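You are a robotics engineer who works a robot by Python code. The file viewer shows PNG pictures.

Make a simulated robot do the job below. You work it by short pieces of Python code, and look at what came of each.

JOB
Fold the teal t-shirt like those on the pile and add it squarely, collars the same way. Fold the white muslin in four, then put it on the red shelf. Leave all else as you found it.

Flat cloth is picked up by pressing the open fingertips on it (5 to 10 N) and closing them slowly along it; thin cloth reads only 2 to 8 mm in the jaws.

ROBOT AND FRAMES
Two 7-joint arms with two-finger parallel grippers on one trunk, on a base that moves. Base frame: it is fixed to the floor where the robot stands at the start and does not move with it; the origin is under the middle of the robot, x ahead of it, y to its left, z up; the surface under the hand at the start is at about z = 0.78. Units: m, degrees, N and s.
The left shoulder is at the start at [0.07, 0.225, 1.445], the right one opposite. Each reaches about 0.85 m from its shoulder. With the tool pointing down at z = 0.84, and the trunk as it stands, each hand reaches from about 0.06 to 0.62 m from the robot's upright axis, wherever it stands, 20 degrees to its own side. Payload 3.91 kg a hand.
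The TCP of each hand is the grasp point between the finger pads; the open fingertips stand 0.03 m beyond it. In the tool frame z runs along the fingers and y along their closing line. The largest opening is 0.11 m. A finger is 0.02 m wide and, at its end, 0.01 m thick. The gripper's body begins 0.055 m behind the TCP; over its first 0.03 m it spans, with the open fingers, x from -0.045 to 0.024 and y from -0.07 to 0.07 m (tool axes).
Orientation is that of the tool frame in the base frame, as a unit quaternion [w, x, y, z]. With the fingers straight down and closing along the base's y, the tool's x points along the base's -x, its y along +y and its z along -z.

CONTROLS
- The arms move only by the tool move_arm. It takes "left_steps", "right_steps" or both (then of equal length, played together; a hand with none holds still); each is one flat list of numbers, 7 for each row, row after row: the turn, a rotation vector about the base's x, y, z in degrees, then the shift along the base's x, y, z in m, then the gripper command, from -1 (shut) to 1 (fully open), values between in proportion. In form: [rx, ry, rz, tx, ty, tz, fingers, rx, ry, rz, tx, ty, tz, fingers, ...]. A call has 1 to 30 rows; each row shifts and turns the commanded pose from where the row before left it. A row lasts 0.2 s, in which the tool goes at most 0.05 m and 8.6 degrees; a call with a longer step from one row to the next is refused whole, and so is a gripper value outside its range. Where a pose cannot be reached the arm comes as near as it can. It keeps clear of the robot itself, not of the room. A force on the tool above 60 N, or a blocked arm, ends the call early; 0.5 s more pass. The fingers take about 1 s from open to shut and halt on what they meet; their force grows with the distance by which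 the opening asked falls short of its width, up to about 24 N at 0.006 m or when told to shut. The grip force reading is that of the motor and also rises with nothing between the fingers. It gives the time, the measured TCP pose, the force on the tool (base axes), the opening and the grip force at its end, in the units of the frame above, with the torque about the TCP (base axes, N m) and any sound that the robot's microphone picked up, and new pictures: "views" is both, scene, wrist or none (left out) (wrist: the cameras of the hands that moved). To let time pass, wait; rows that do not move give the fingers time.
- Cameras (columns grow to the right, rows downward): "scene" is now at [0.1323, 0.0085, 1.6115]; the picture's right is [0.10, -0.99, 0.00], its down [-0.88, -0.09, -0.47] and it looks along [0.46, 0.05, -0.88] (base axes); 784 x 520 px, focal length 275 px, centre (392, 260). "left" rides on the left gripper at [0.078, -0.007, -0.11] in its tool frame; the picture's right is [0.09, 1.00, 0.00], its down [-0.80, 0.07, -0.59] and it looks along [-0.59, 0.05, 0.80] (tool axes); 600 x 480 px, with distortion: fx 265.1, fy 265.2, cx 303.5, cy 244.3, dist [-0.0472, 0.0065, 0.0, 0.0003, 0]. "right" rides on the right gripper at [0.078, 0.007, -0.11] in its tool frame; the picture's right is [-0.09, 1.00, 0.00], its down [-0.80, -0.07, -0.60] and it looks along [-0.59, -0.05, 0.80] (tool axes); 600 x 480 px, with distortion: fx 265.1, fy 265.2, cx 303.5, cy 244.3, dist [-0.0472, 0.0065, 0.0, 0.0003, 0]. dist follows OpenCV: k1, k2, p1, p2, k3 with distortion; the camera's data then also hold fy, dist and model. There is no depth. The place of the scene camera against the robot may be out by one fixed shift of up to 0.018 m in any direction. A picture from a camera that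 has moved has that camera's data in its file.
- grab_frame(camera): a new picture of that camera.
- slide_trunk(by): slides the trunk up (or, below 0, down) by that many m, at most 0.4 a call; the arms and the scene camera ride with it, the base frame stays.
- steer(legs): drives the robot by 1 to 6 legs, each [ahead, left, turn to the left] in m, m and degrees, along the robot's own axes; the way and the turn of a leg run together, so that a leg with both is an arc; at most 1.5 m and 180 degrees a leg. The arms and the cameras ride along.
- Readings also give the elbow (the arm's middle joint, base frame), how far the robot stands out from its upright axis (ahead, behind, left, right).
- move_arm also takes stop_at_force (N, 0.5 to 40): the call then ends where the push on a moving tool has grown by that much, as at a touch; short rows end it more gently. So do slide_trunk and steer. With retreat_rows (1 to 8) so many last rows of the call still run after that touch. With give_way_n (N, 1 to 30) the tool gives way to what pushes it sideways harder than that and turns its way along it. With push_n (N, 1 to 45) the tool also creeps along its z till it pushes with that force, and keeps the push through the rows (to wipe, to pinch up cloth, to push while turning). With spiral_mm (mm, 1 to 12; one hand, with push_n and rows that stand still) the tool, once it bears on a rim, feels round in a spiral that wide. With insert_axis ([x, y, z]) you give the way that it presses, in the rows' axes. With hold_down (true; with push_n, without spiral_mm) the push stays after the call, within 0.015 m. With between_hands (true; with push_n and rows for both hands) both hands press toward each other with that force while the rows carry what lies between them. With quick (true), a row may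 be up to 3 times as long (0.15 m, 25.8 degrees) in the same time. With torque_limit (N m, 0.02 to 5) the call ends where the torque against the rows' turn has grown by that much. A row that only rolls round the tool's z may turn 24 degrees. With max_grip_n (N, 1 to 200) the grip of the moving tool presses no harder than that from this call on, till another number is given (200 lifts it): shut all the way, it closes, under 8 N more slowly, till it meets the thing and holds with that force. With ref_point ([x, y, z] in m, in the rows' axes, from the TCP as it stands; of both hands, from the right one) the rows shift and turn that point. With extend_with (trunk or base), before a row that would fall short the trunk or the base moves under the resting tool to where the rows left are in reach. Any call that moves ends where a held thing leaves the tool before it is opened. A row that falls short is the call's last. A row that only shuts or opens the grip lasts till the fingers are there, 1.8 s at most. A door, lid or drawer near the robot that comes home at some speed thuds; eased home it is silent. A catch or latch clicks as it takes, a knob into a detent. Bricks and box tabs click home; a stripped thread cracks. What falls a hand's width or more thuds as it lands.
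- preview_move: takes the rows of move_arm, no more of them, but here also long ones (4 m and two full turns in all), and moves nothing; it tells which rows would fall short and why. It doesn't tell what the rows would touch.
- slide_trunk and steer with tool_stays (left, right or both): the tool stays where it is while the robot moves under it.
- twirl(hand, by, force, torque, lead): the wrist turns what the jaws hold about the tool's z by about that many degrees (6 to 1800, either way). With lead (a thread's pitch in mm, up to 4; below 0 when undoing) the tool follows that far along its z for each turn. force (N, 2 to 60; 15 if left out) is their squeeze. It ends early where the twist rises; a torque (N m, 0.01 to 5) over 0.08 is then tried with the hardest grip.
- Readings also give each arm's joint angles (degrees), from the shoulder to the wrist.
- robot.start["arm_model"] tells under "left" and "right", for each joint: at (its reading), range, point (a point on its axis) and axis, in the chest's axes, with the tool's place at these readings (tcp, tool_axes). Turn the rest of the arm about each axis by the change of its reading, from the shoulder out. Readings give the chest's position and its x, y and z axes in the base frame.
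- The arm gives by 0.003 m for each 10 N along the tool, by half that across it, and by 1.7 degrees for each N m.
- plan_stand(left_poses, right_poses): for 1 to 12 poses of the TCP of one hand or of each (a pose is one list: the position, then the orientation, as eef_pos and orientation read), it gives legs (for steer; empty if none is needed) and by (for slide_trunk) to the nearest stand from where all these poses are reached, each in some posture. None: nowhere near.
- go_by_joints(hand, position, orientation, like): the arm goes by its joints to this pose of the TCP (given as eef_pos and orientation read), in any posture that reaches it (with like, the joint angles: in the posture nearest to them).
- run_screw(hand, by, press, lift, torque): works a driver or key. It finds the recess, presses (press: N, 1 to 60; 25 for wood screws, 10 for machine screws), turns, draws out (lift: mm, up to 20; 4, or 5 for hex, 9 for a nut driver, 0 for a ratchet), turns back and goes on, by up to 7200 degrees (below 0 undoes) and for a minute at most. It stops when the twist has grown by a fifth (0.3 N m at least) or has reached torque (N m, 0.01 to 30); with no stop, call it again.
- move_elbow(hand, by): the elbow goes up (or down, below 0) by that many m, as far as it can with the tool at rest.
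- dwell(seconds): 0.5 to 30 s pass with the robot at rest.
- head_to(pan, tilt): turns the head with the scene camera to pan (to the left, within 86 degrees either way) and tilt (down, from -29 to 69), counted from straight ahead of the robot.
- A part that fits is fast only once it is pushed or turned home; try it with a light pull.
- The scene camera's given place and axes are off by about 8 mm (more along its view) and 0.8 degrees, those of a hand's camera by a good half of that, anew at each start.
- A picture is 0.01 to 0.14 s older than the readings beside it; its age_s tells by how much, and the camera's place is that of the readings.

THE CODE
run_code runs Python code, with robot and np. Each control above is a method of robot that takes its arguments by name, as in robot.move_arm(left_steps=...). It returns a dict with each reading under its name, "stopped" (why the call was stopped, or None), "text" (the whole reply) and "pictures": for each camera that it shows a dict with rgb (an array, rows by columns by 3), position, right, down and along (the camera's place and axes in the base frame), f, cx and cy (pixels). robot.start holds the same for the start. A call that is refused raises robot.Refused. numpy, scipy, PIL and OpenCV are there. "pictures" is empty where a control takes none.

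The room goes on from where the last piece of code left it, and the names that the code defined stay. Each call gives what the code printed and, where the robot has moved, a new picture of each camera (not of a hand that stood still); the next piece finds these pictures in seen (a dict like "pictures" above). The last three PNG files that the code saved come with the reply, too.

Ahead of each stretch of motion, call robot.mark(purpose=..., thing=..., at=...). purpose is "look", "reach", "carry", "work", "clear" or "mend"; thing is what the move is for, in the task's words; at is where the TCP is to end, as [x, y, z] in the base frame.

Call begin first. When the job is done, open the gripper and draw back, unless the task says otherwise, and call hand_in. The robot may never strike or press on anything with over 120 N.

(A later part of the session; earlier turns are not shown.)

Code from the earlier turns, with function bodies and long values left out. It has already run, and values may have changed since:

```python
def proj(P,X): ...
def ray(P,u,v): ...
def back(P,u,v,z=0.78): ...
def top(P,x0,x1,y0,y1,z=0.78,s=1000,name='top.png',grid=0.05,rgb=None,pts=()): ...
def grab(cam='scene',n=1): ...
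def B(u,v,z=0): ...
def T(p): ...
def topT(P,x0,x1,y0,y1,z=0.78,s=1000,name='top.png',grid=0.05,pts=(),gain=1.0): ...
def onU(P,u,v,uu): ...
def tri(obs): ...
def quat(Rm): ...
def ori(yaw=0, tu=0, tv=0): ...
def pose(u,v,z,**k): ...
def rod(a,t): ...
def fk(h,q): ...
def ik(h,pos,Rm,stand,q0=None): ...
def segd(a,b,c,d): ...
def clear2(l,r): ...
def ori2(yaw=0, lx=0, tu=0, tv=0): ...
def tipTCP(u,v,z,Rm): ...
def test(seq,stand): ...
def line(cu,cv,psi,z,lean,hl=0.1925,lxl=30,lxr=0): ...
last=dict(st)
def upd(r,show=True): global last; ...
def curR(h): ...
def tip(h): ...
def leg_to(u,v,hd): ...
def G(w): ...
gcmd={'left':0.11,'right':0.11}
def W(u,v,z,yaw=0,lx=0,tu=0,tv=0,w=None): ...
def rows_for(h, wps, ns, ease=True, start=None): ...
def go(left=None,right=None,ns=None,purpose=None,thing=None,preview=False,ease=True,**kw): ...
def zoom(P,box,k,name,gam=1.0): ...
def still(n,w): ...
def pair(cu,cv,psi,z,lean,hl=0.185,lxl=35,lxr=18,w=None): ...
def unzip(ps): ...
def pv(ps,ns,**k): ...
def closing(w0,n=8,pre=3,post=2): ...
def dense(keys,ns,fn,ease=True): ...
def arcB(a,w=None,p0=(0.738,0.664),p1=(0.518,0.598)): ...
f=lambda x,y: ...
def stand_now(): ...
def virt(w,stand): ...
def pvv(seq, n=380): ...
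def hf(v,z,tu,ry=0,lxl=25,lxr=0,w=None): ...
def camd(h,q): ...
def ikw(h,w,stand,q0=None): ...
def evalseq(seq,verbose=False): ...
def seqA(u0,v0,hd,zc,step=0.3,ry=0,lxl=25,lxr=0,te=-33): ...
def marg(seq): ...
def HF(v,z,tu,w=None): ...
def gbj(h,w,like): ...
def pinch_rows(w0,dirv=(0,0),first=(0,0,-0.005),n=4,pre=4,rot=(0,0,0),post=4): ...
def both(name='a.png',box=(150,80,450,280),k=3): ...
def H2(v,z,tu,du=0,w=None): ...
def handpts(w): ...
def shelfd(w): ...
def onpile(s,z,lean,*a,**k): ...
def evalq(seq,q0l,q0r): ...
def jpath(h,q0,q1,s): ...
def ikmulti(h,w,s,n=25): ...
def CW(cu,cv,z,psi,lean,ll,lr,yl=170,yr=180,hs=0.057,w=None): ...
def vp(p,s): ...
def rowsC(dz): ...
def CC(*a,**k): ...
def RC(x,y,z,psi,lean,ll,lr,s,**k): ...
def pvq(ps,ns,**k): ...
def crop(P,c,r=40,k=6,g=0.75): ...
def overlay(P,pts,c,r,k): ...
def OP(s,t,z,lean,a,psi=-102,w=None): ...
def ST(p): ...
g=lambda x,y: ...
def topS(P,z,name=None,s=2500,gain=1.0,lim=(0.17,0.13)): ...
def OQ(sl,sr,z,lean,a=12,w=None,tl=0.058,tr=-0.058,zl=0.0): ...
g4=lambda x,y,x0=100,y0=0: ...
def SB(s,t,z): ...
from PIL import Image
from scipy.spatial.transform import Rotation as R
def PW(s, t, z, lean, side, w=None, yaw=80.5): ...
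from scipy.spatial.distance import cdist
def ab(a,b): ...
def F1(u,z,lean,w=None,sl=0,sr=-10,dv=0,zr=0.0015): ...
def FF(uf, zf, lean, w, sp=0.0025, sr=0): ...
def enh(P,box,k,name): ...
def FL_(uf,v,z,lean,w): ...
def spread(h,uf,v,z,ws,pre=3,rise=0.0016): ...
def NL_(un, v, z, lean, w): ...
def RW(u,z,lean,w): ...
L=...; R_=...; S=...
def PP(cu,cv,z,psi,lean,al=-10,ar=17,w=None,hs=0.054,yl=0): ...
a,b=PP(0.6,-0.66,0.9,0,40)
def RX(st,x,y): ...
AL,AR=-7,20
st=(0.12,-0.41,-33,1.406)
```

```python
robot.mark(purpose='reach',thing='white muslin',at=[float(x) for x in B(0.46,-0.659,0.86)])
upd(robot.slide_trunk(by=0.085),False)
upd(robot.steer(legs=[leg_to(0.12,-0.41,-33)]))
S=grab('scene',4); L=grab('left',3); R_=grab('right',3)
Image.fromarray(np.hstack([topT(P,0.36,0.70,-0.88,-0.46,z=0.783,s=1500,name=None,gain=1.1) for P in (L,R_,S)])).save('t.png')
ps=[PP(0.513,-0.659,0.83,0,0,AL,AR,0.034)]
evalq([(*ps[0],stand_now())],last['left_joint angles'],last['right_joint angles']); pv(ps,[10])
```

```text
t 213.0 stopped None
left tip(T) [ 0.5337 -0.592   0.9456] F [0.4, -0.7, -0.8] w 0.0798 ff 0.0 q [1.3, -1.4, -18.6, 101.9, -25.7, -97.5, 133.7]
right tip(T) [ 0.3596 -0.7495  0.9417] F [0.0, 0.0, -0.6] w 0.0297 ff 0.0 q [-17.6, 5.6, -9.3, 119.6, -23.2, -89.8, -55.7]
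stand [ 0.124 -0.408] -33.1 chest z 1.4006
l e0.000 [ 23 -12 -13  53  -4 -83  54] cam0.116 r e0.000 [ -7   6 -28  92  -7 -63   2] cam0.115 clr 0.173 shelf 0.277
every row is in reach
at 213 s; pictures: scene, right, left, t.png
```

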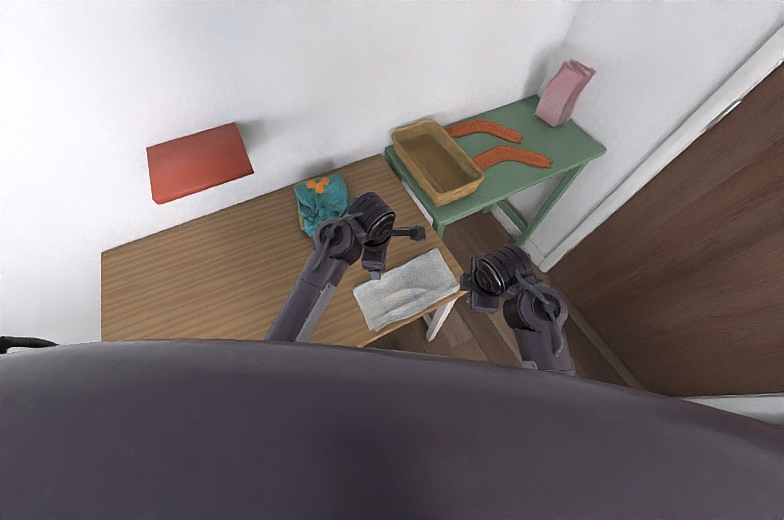

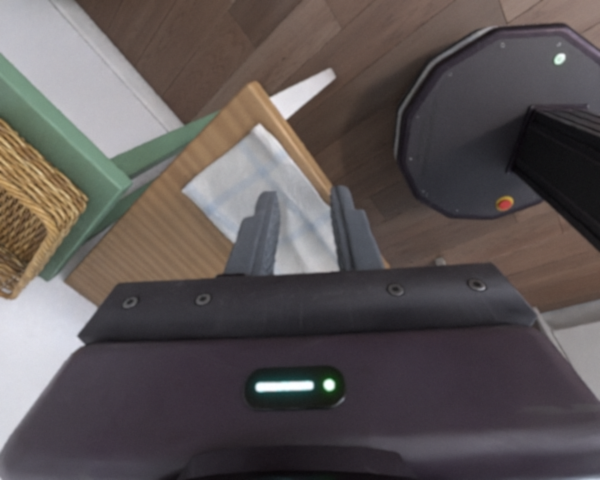

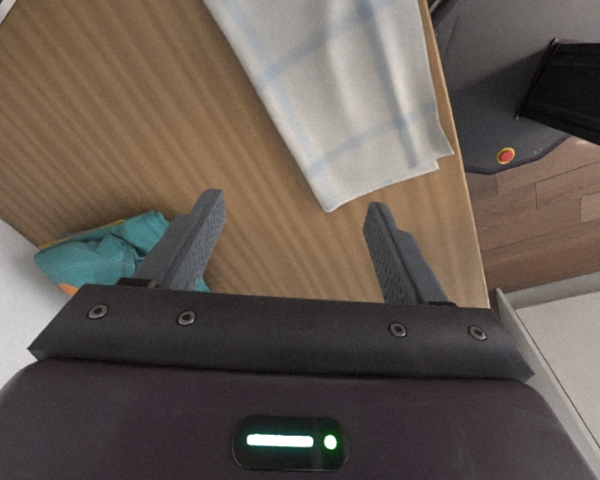

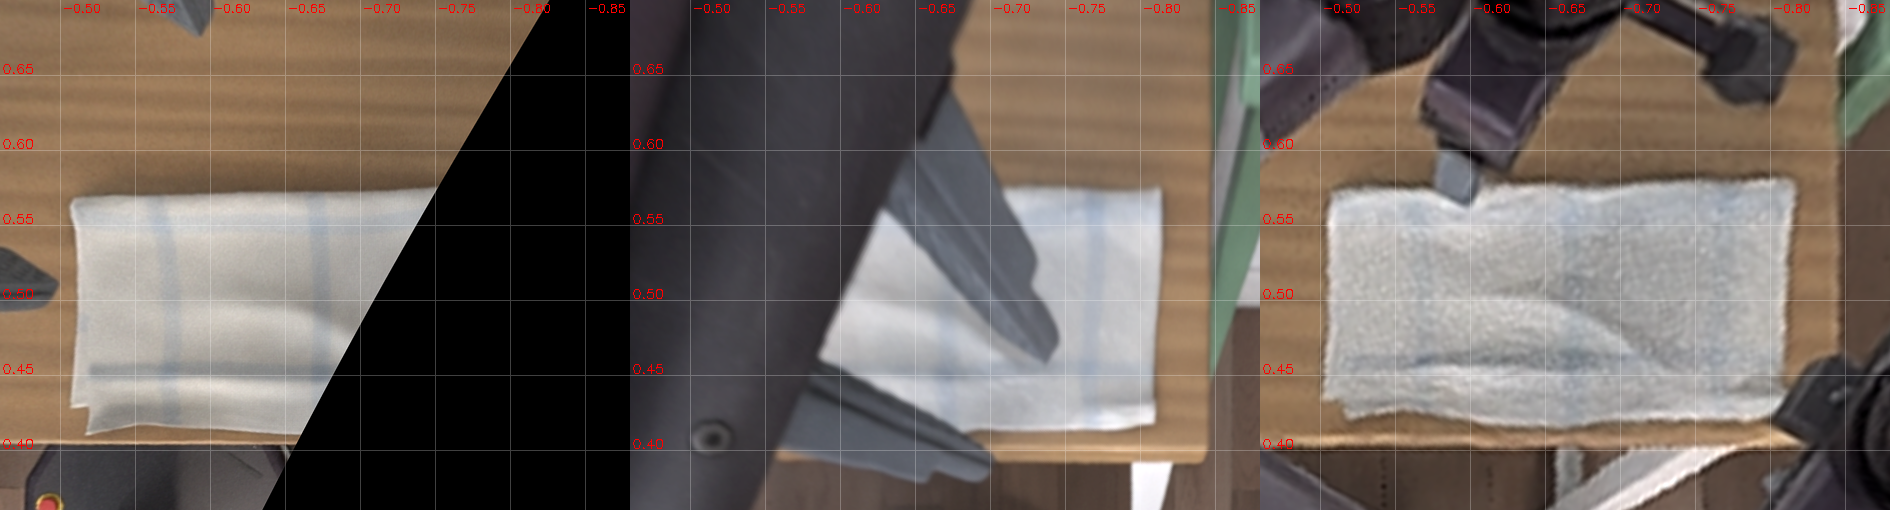

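```python
AL,AR,HS=-5,26,0.049
def Q2(cu,cv,z,psi,lean,w=None): return PP(cu,cv,z,psi,lean,AL,AR,w,HS)
print('gap %.3f'%cdist(*[handpts(x) for x in Q2(0.51,-0.66,0.8,0,0)]).min())
ps=[Q2(0.505,-0.66,0.85,4,0,0.034),Q2(0.510,-0.66,0.794,0,0,0.034)]; ns=[9,4]
evalq([(*p,stand_now()) for p in ps],last['left_joint angles'],last['right_joint angles'])
# gap along the way
l,r_=unzip(ps); rl=rows_for('left',l,ns)[0]; rr=rows_for('right',r_,ns)[0]
def play(h,rows):
    p=np.array(last[h+'_eef_pos']); Rm=curR(h); o=[]
    for x in rows:
        Rm=R.from_rotvec(np.radians(x[:3])).as_matrix()@Rm; p=p+x[3:6]; o.append(dict(p=T(p+0.03*Rm[:,2]),R=Rm,w=None))
    return o
print([round(cdist(handpts(a),handpts(b)).min(),3) for a,b in zip(play('left',rl),play('right',rr))])
if pv(ps,ns):
    go(l,r_,ns,'reach','white muslin')
    L=grab('left',4); R_=grab('right',4)
    Image.fromarray(np.hstack([topT(P,0.38,0.62,-0.84,-0.48,z=0.783,s=2400,name=None,gain=1.1) for P in (L,R_)])).save('t.png')
```

```text
gap 0.025
l e0.000 [ 19 -10 -17  63  -3 -86  60] cam0.117 r e0.000 [-12   6 -23  98 -12 -59  -1] cam0.121 clr 0.187 shelf 0.291
l e0.000 [ 24 -11 -17  46  -5 -75  58] cam0.125 r e0.000 [ -7   9 -31  86  -6 -50   5] cam0.132 clr 0.188 shelf 0.296
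[np.float64(0.055), np.float64(0.043), np.float64(0.023), np.float64(0.008), np.float64(0.002), np.float64(0.005), np.float64(0.01), np.float64(0.017), np.float64(0.025), np.float64(0.024), np.float64(0.024), np.float64(0.024), np.float64(0.025)]
every row is in reach
left rows 13 max step 0.016 m 6.7 deg
right rows 13 max step 0.023 m 7.1 deg
t 216.6 stopped None
left tip(T) [ 0.5578 -0.6608  0.7947] F [0.8, 0.7, 0.2] w 0.0338 ff 0.1 q [29.4, -5.2, -23.9, 42.3, -36.3, -70.2, 90.7]
right tip(T) [ 0.4607 -0.6601  0.7985] F [-0.4, -0.6, 0.2] w 0.0328 ff 0.0 q [-14.8, -5.9, -17.7, 87.7, 2.3, -50.4, -21.7]
stand [ 0.124 -0.408] -33.2 chest z 1.4007
at 217 s; pictures: scene, right, left, t.png
```

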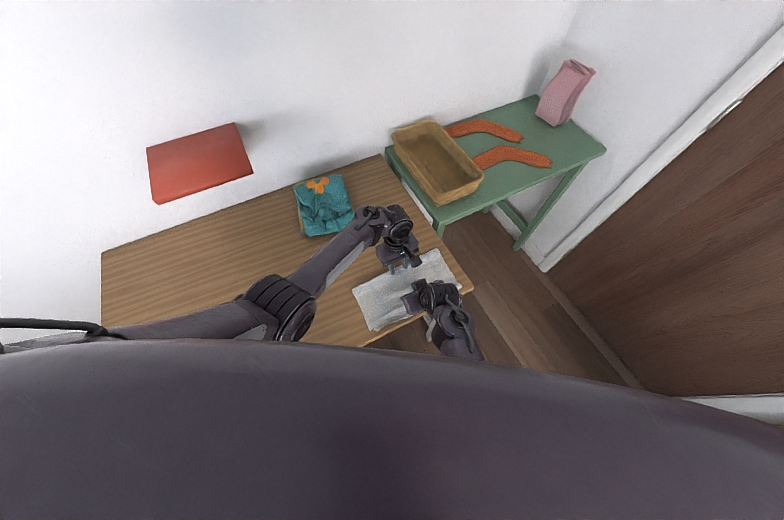

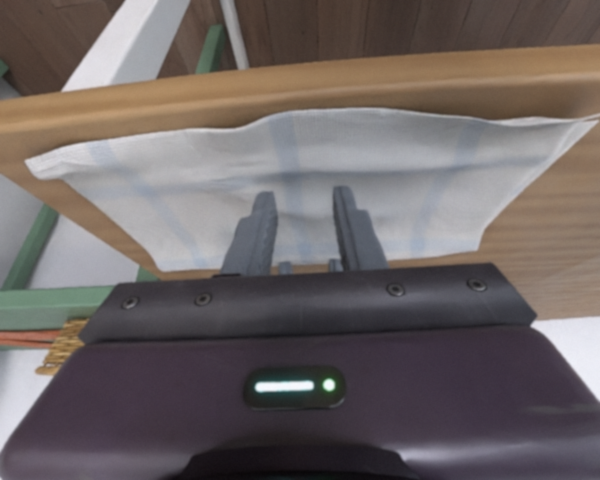

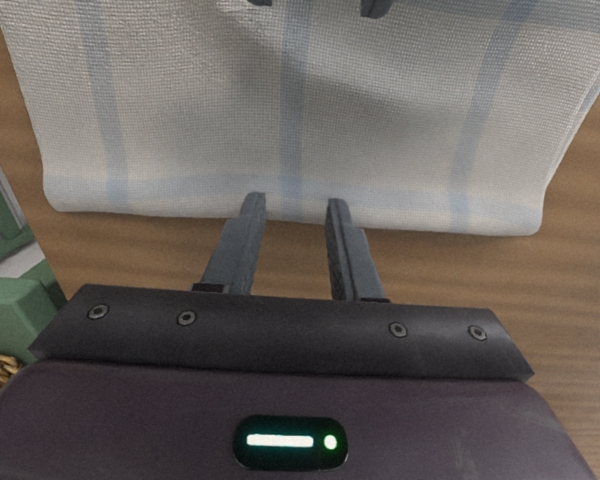

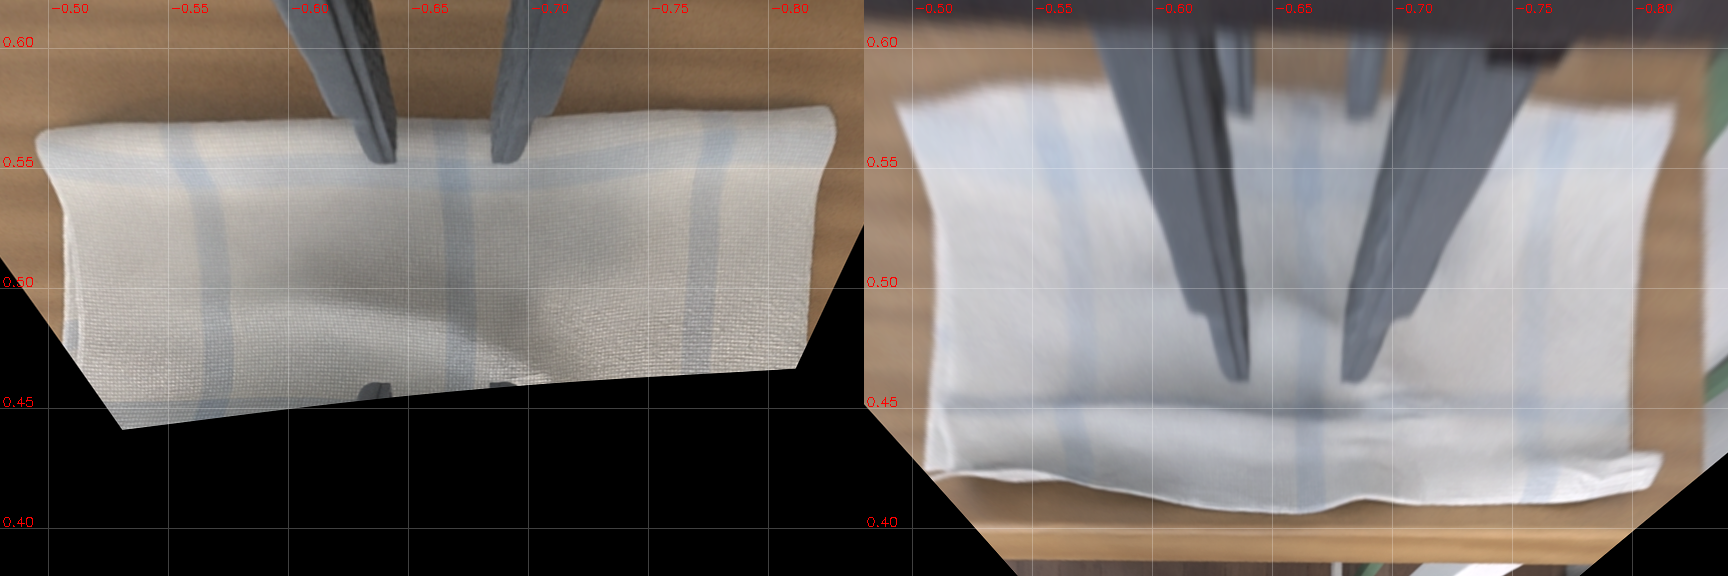

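```python
print([l for l in last['text'].split('\n') if 'sound' in l.lower() or 'heard' in l.lower()])
robot.mark(purpose='reach',thing='white muslin',at=[float(x) for x in B(0.448,-0.659,0.813)])
r=upd(robot.move_arm(left_steps=pinch_rows(0.034,(0,0),(0,0.001,-0.010),n=5,pre=3,post=4),right_steps=pinch_rows(0.033,(0,0),(0,0.001,-0.010),n=5,pre=3,post=4),push_n=8,insert_axis=[0,0,-1],max_grip_n=24))
gcmd.update(left=0,right=0)
L=grab('left',4); R_=grab('right',4)
Image.fromarray(np.hstack([topT(P,0.38,0.62,-0.84,-0.48,z=0.783,s=2400,name=None,gain=1.1) for P in (L,R_)])).save('t.png')
zoom(R_,(100,60,520,290),3.5,'b.png')
```

```text
[]
t 225.6 stopped None
left tip(T) [ 0.559  -0.6603  0.782 ] F [0.5, 0.8, 7.8] w 0.0045 ff 6.2 q [31.3, -5.8, -25.1, 36.9, -33.3, -67.0, 88.4]
right tip(T) [ 0.4618 -0.6592  0.7859] F [0.1, -0.8, 9.1] w 0.003 ff 2.2 q [-13.8, -6.1, -17.4, 84.4, 1.8, -47.7, -21.3]
stand [ 0.124 -0.408] -33.2 chest z 1.4008
at 226 s; pictures: scene, right, left, t.png, b.png
```

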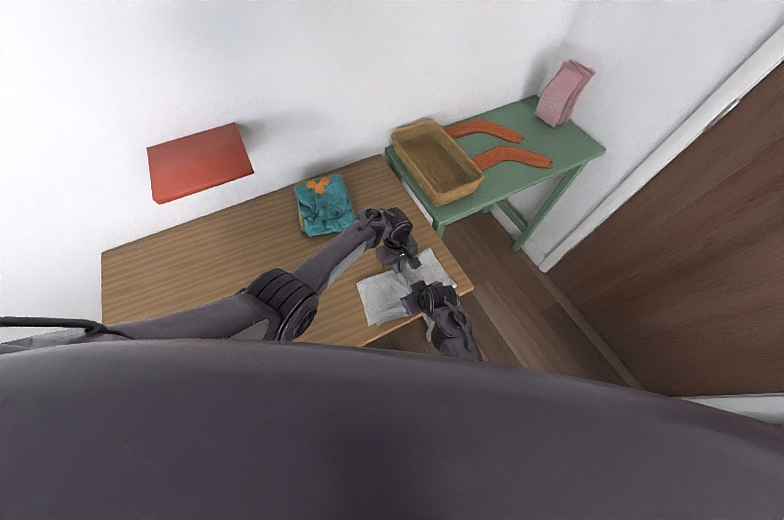

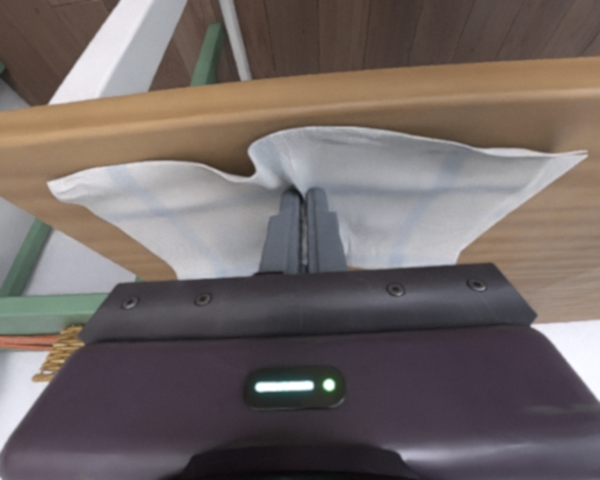

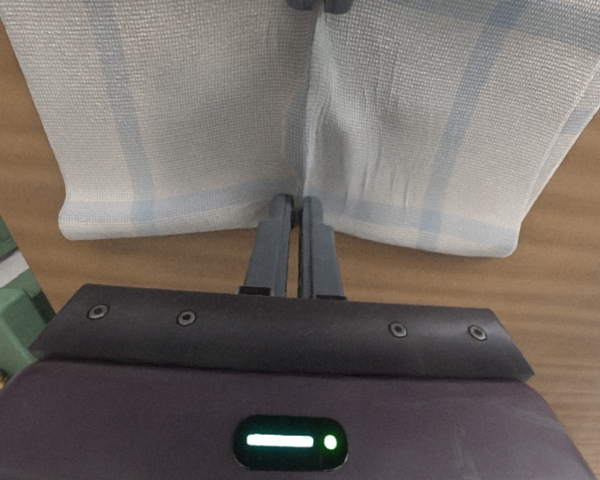

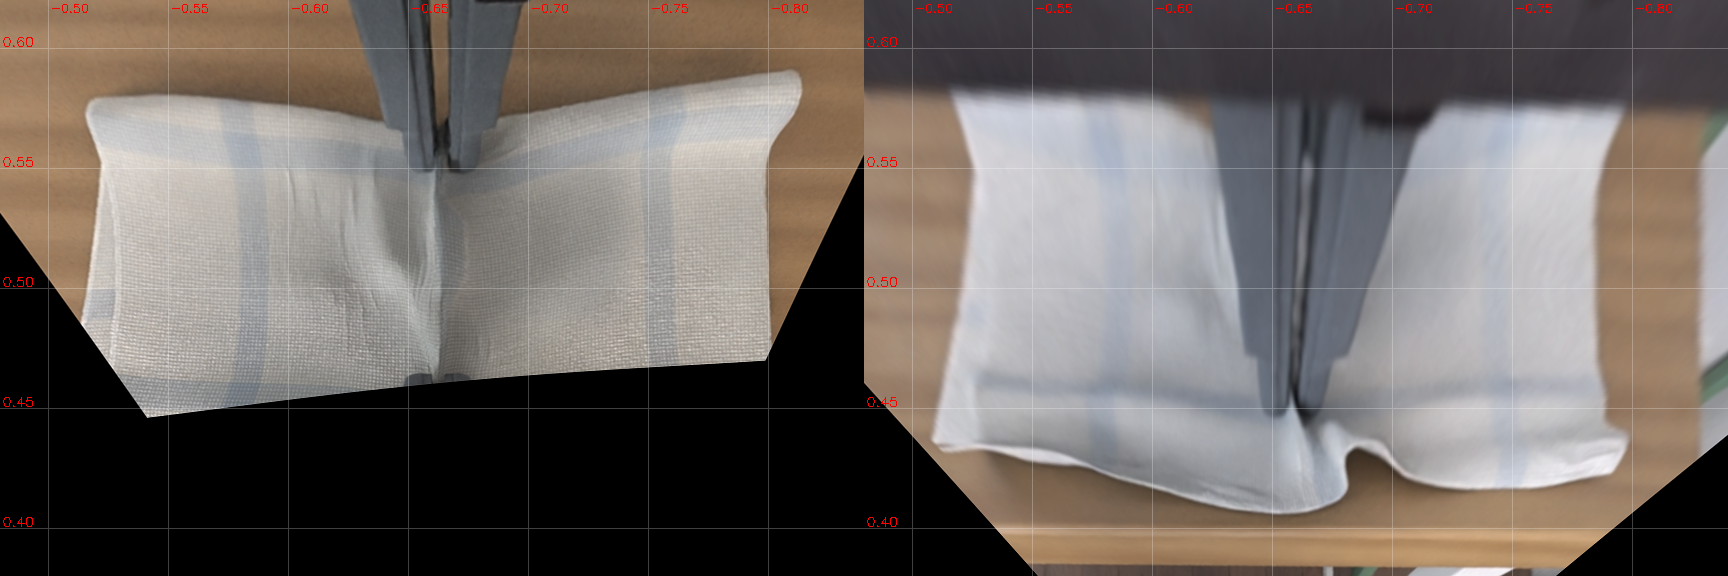

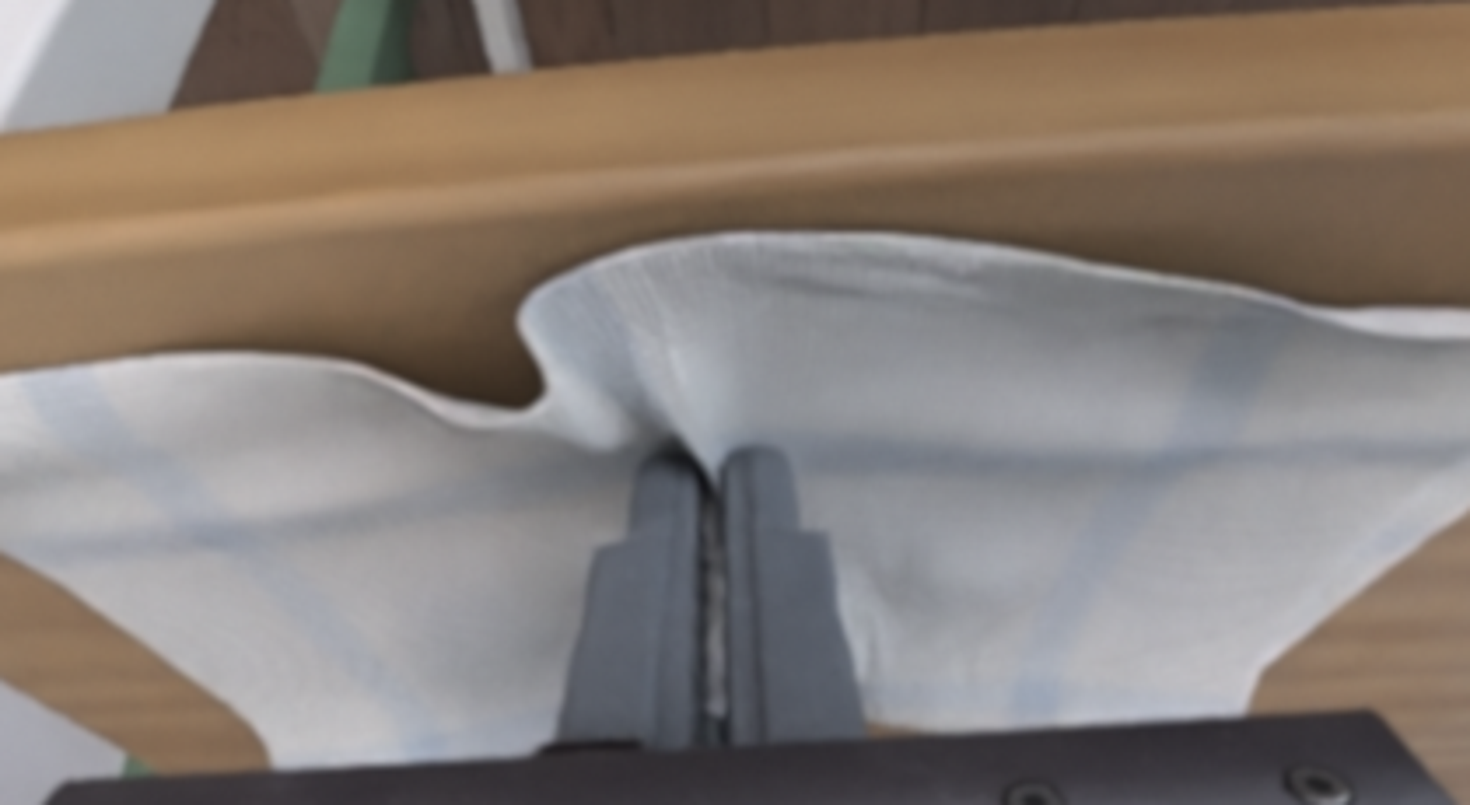

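```python
ps=[Q2(0.5105,-0.6595,0.832,0,0,0)]; ns=[5]
if pv(ps,ns):
    l,r_=unzip(ps); go(l,r_,ns,'work','white muslin')
    L=grab('left',4); R_=grab('right',4)
    zoom(R_,(80,60,560,290),3,'b.png'); zoom(L,(60,0,560,300),3,'a.png')
```

```text
every row is in reach
left rows 5 max step 0.013 m 0.1 deg
right rows 5 max step 0.013 m 0.1 deg
t 227.2 stopped None
left tip(T) [ 0.5589 -0.6589  0.829 ] F [0.5, -0.4, -2.2] w 0.0045 ff 5.7 q [26.2, -5.4, -19.1, 51.9, -41.2, -78.4, 92.6]
right tip(T) [ 0.4601 -0.6596  0.8322] F [0.7, 1.3, -0.3] w 0.0018 ff 24.2 q [-16.5, -4.9, -19.6, 94.7, 4.3, -55.4, -21.3]
stand [ 0.124 -0.408] -33.2 chest z 1.4007
at 227 s; pictures: scene, right, left, b.png, a.png
```

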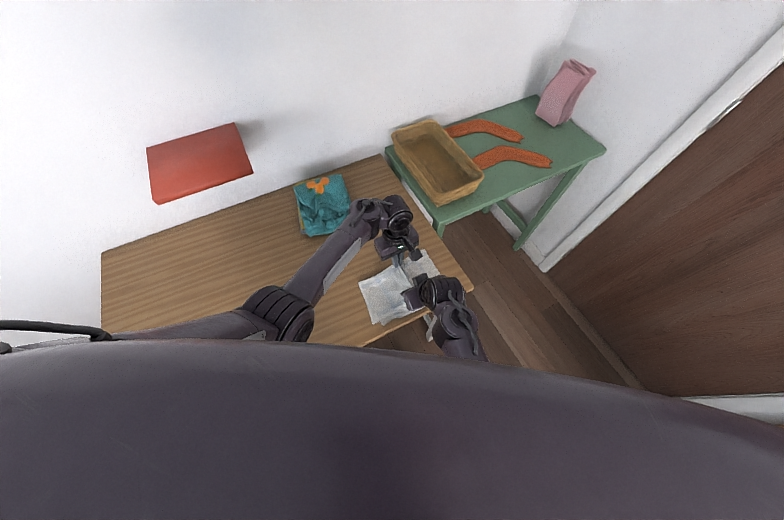

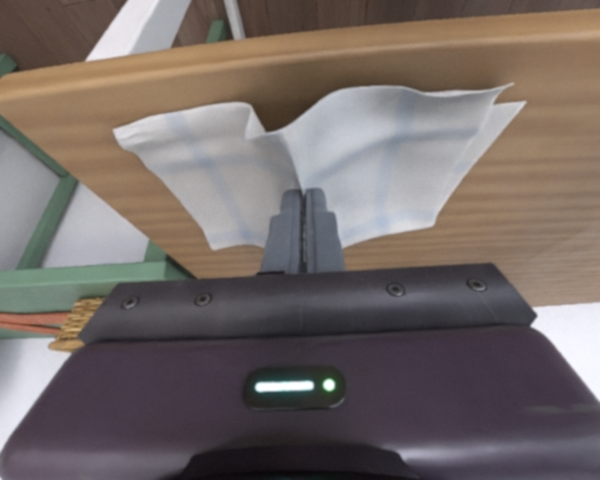

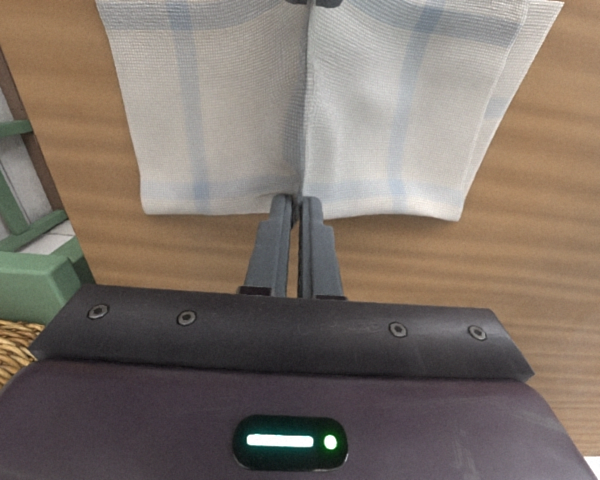

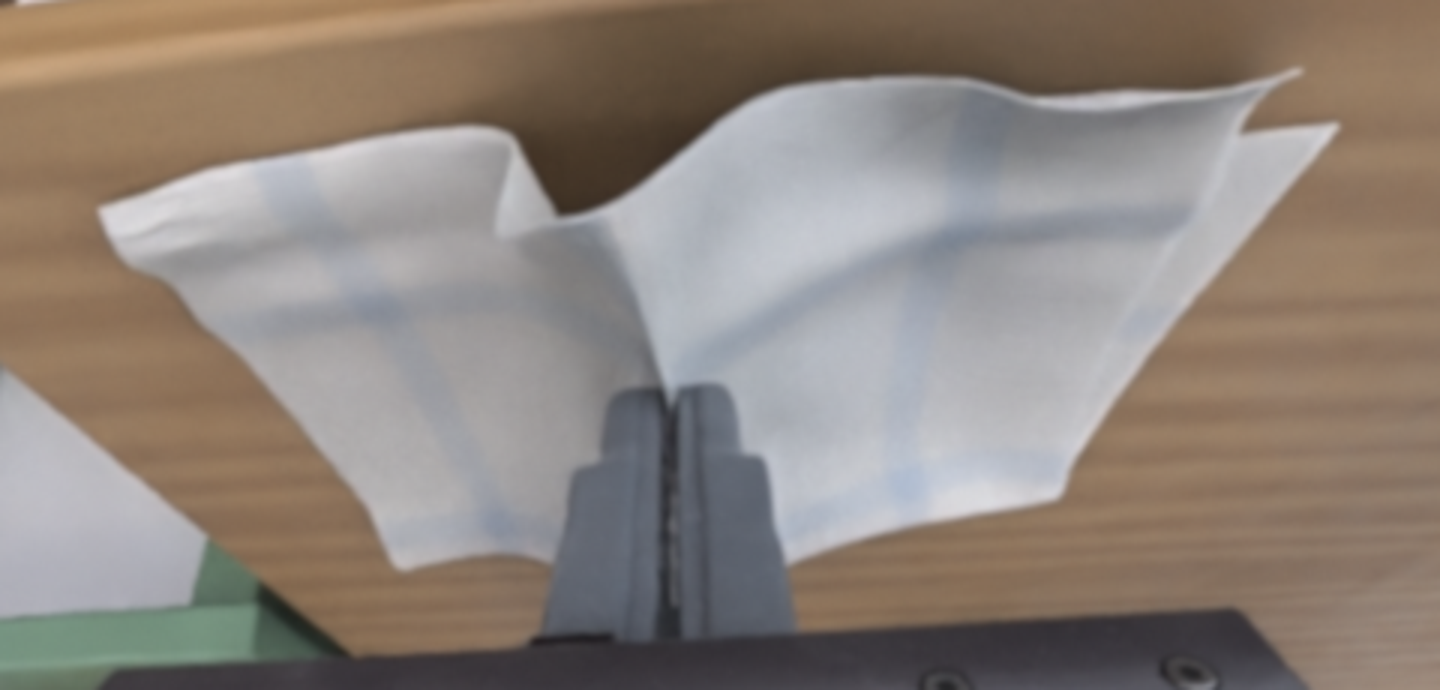

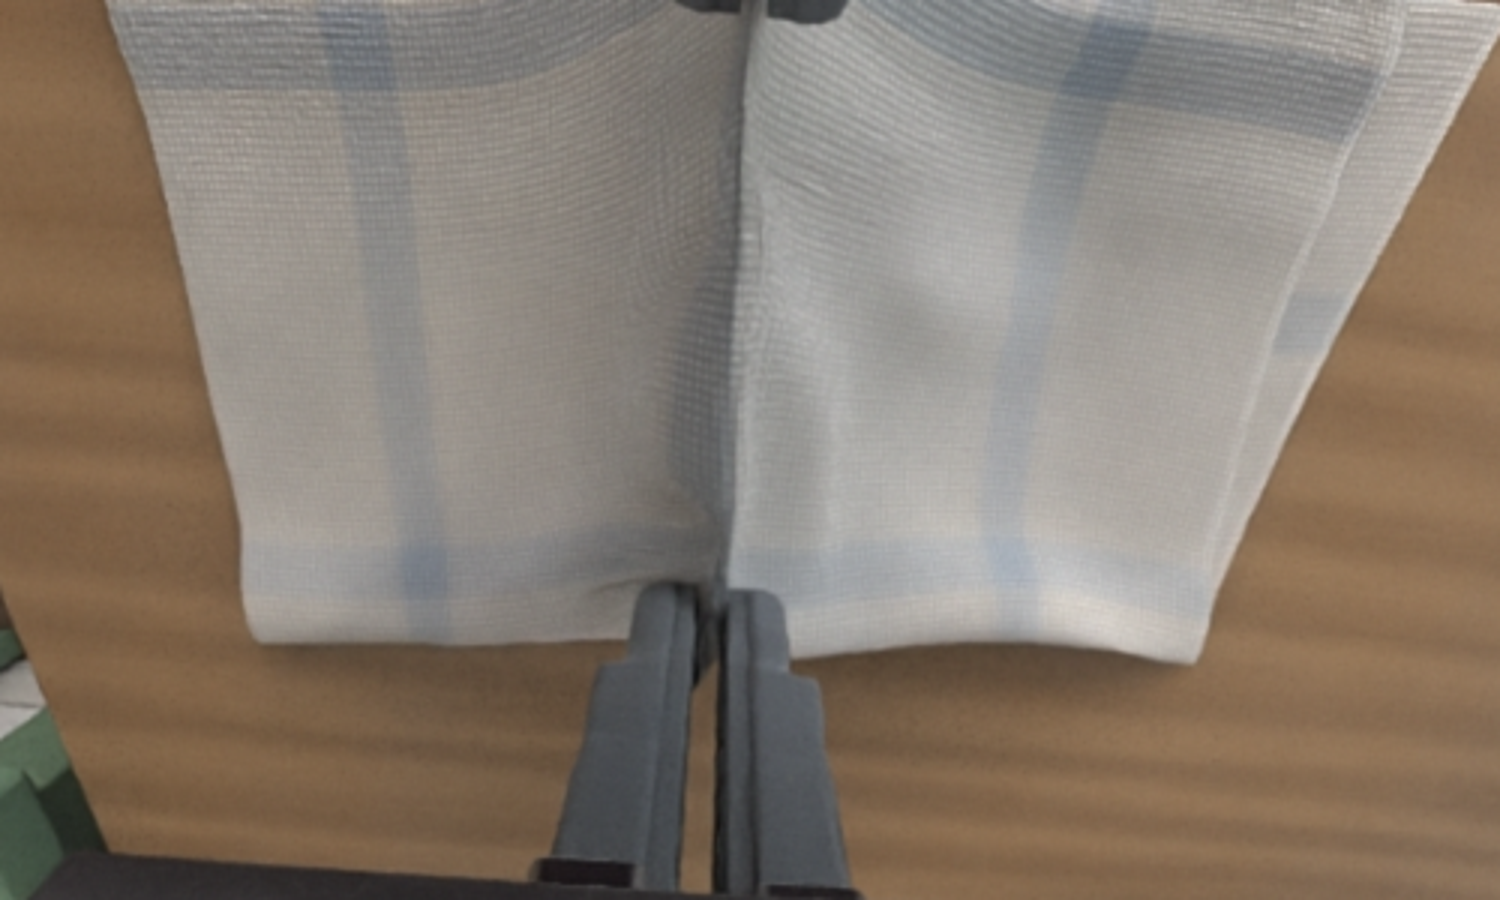

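```python
S=grab('scene',5)
for n,x,y in [('lowL',1338,125),('topL',1302,70),('topR',100,208),('stepR',128,265),('foldL',1062,497),('foldR',400,570)]:
    print(n,T(back(R_,80+x/3,60+y/3,0.783)).round(3))
Image.fromarray(np.hstack([topT(P,0.38,0.62,-0.84,-0.48,z=0.783,s=2400,name=None,gain=1.1) for P in (L,R_)])).save('t.png')
enh(R_,(95,85,305,200),6,'b.png'); zoom(S,(345,235,455,340),9,'c.png')
print(T(R_['position']),T(L['position']))
```

```text
lowL [ 0.437 -0.519  0.783]
topL [ 0.424 -0.534  0.783]
topR [ 0.427 -0.773  0.783]
stepR [ 0.442 -0.778  0.783]
foldL [ 0.581 -0.527  0.783]
foldR [ 0.598 -0.776  0.783]
[ 0.3289665  -0.65177181  0.9255    ] [ 0.49265355 -0.6647429   0.9751    ]
at 227 s; pictures: t.png, b.png, c.png
```

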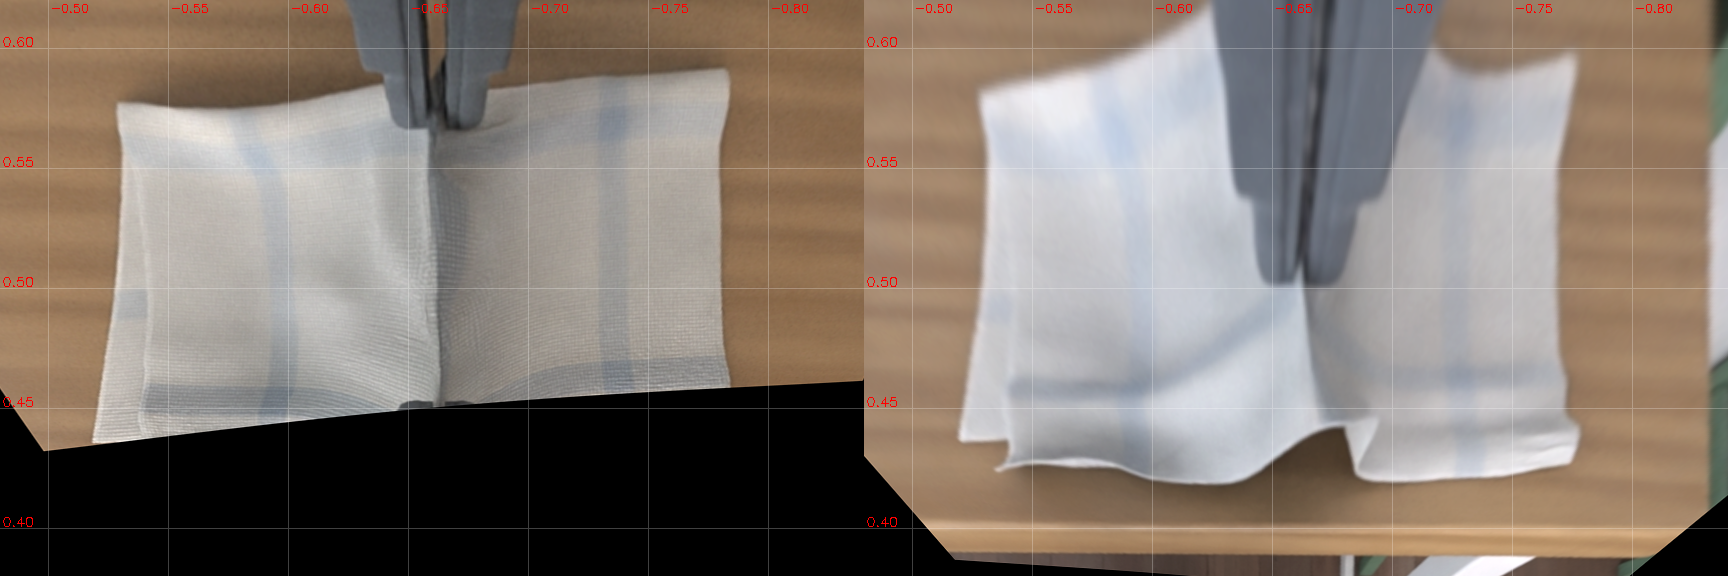

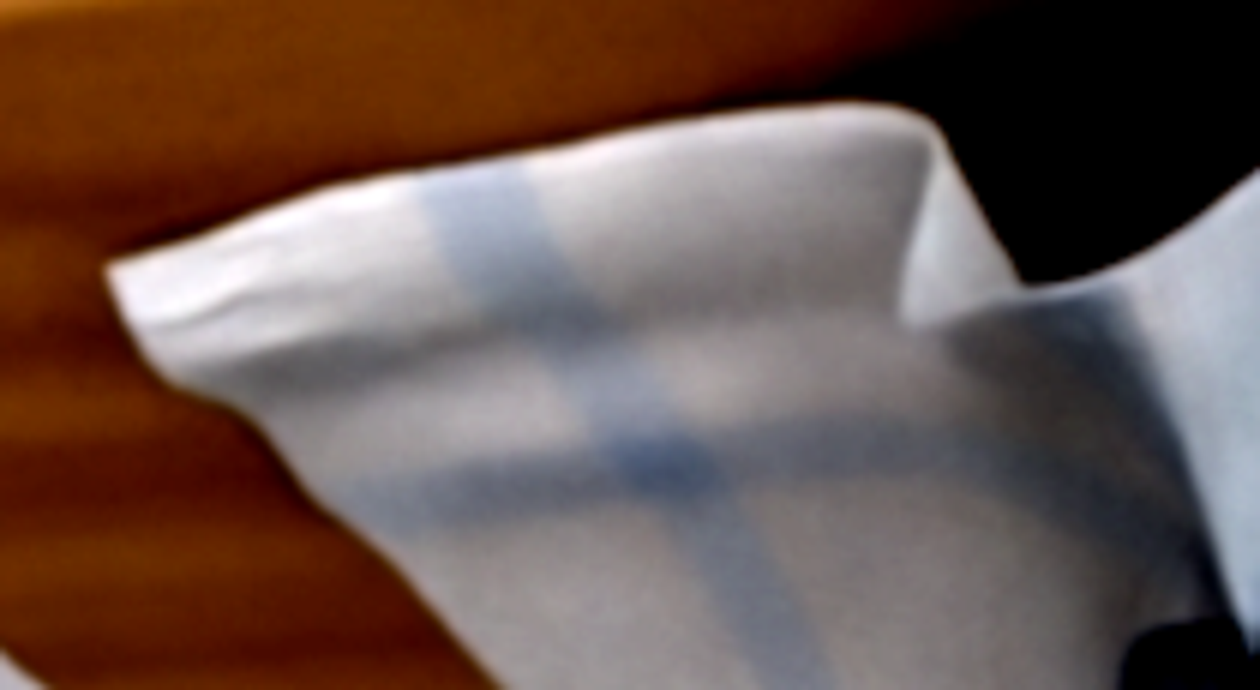

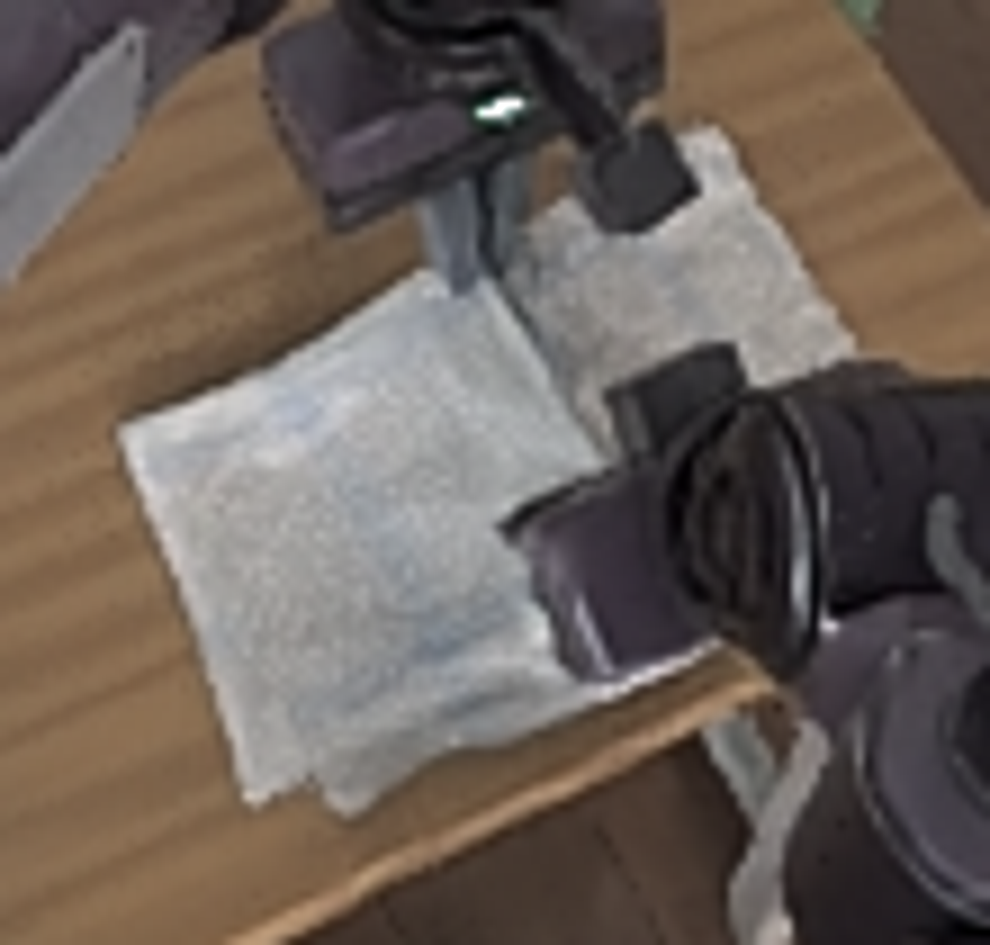

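```python
def RR(z,w,u=0.4625,v=-0.660): return W(u,v,z,0,AR,0,0,w)
lcur=dict(p=tip('left'),R=curR('left'),w=0)
wr=[RR(0.831,0.022),RR(0.818,0.05),RR(0.795,0.052),RR(0.794,0.03),RR(0.794,0.012),RR(0.794,0),RR(0.794,0)]; ns=[2,3,3,3,2,1,4]
print(min(cdist(handpts(lcur),handpts(w)).min() for w in wr))
r=go(None,wr,ns,preview=True)
if 'every row' in r['text']:
    go(None,wr,ns,'mend','white muslin',max_grip_n=24)
    L=grab('left',4); R_=grab('right',4)
    zoom(R_,(80,60,560,290),3,'b.png'); zoom(L,(60,0,560,300),3,'a.png')
```

```text
0.023913263936665558
right rows 18 max step 0.011 m 0.2 deg
every row is in reach
right rows 18 max step 0.011 m 0.2 deg
t 232.8 stopped None
left tip(T) [ 0.5589 -0.6587  0.8289] F [0.8, -0.3, -2.2] w 0.0045 ff 5.3 q [26.2, -5.4, -19.2, 51.9, -41.1, -78.3, 92.6]
right tip(T) [ 0.4629 -0.6602  0.7941] F [-0.3, 2.1, -0.3] w 0.003 ff 20.1 q [-14.1, -5.4, -18.5, 86.3, 2.8, -49.4, -20.8]
stand [ 0.124 -0.408] -33.2 chest z 1.4007
at 233 s; pictures: scene, right, b.png, a.png
```

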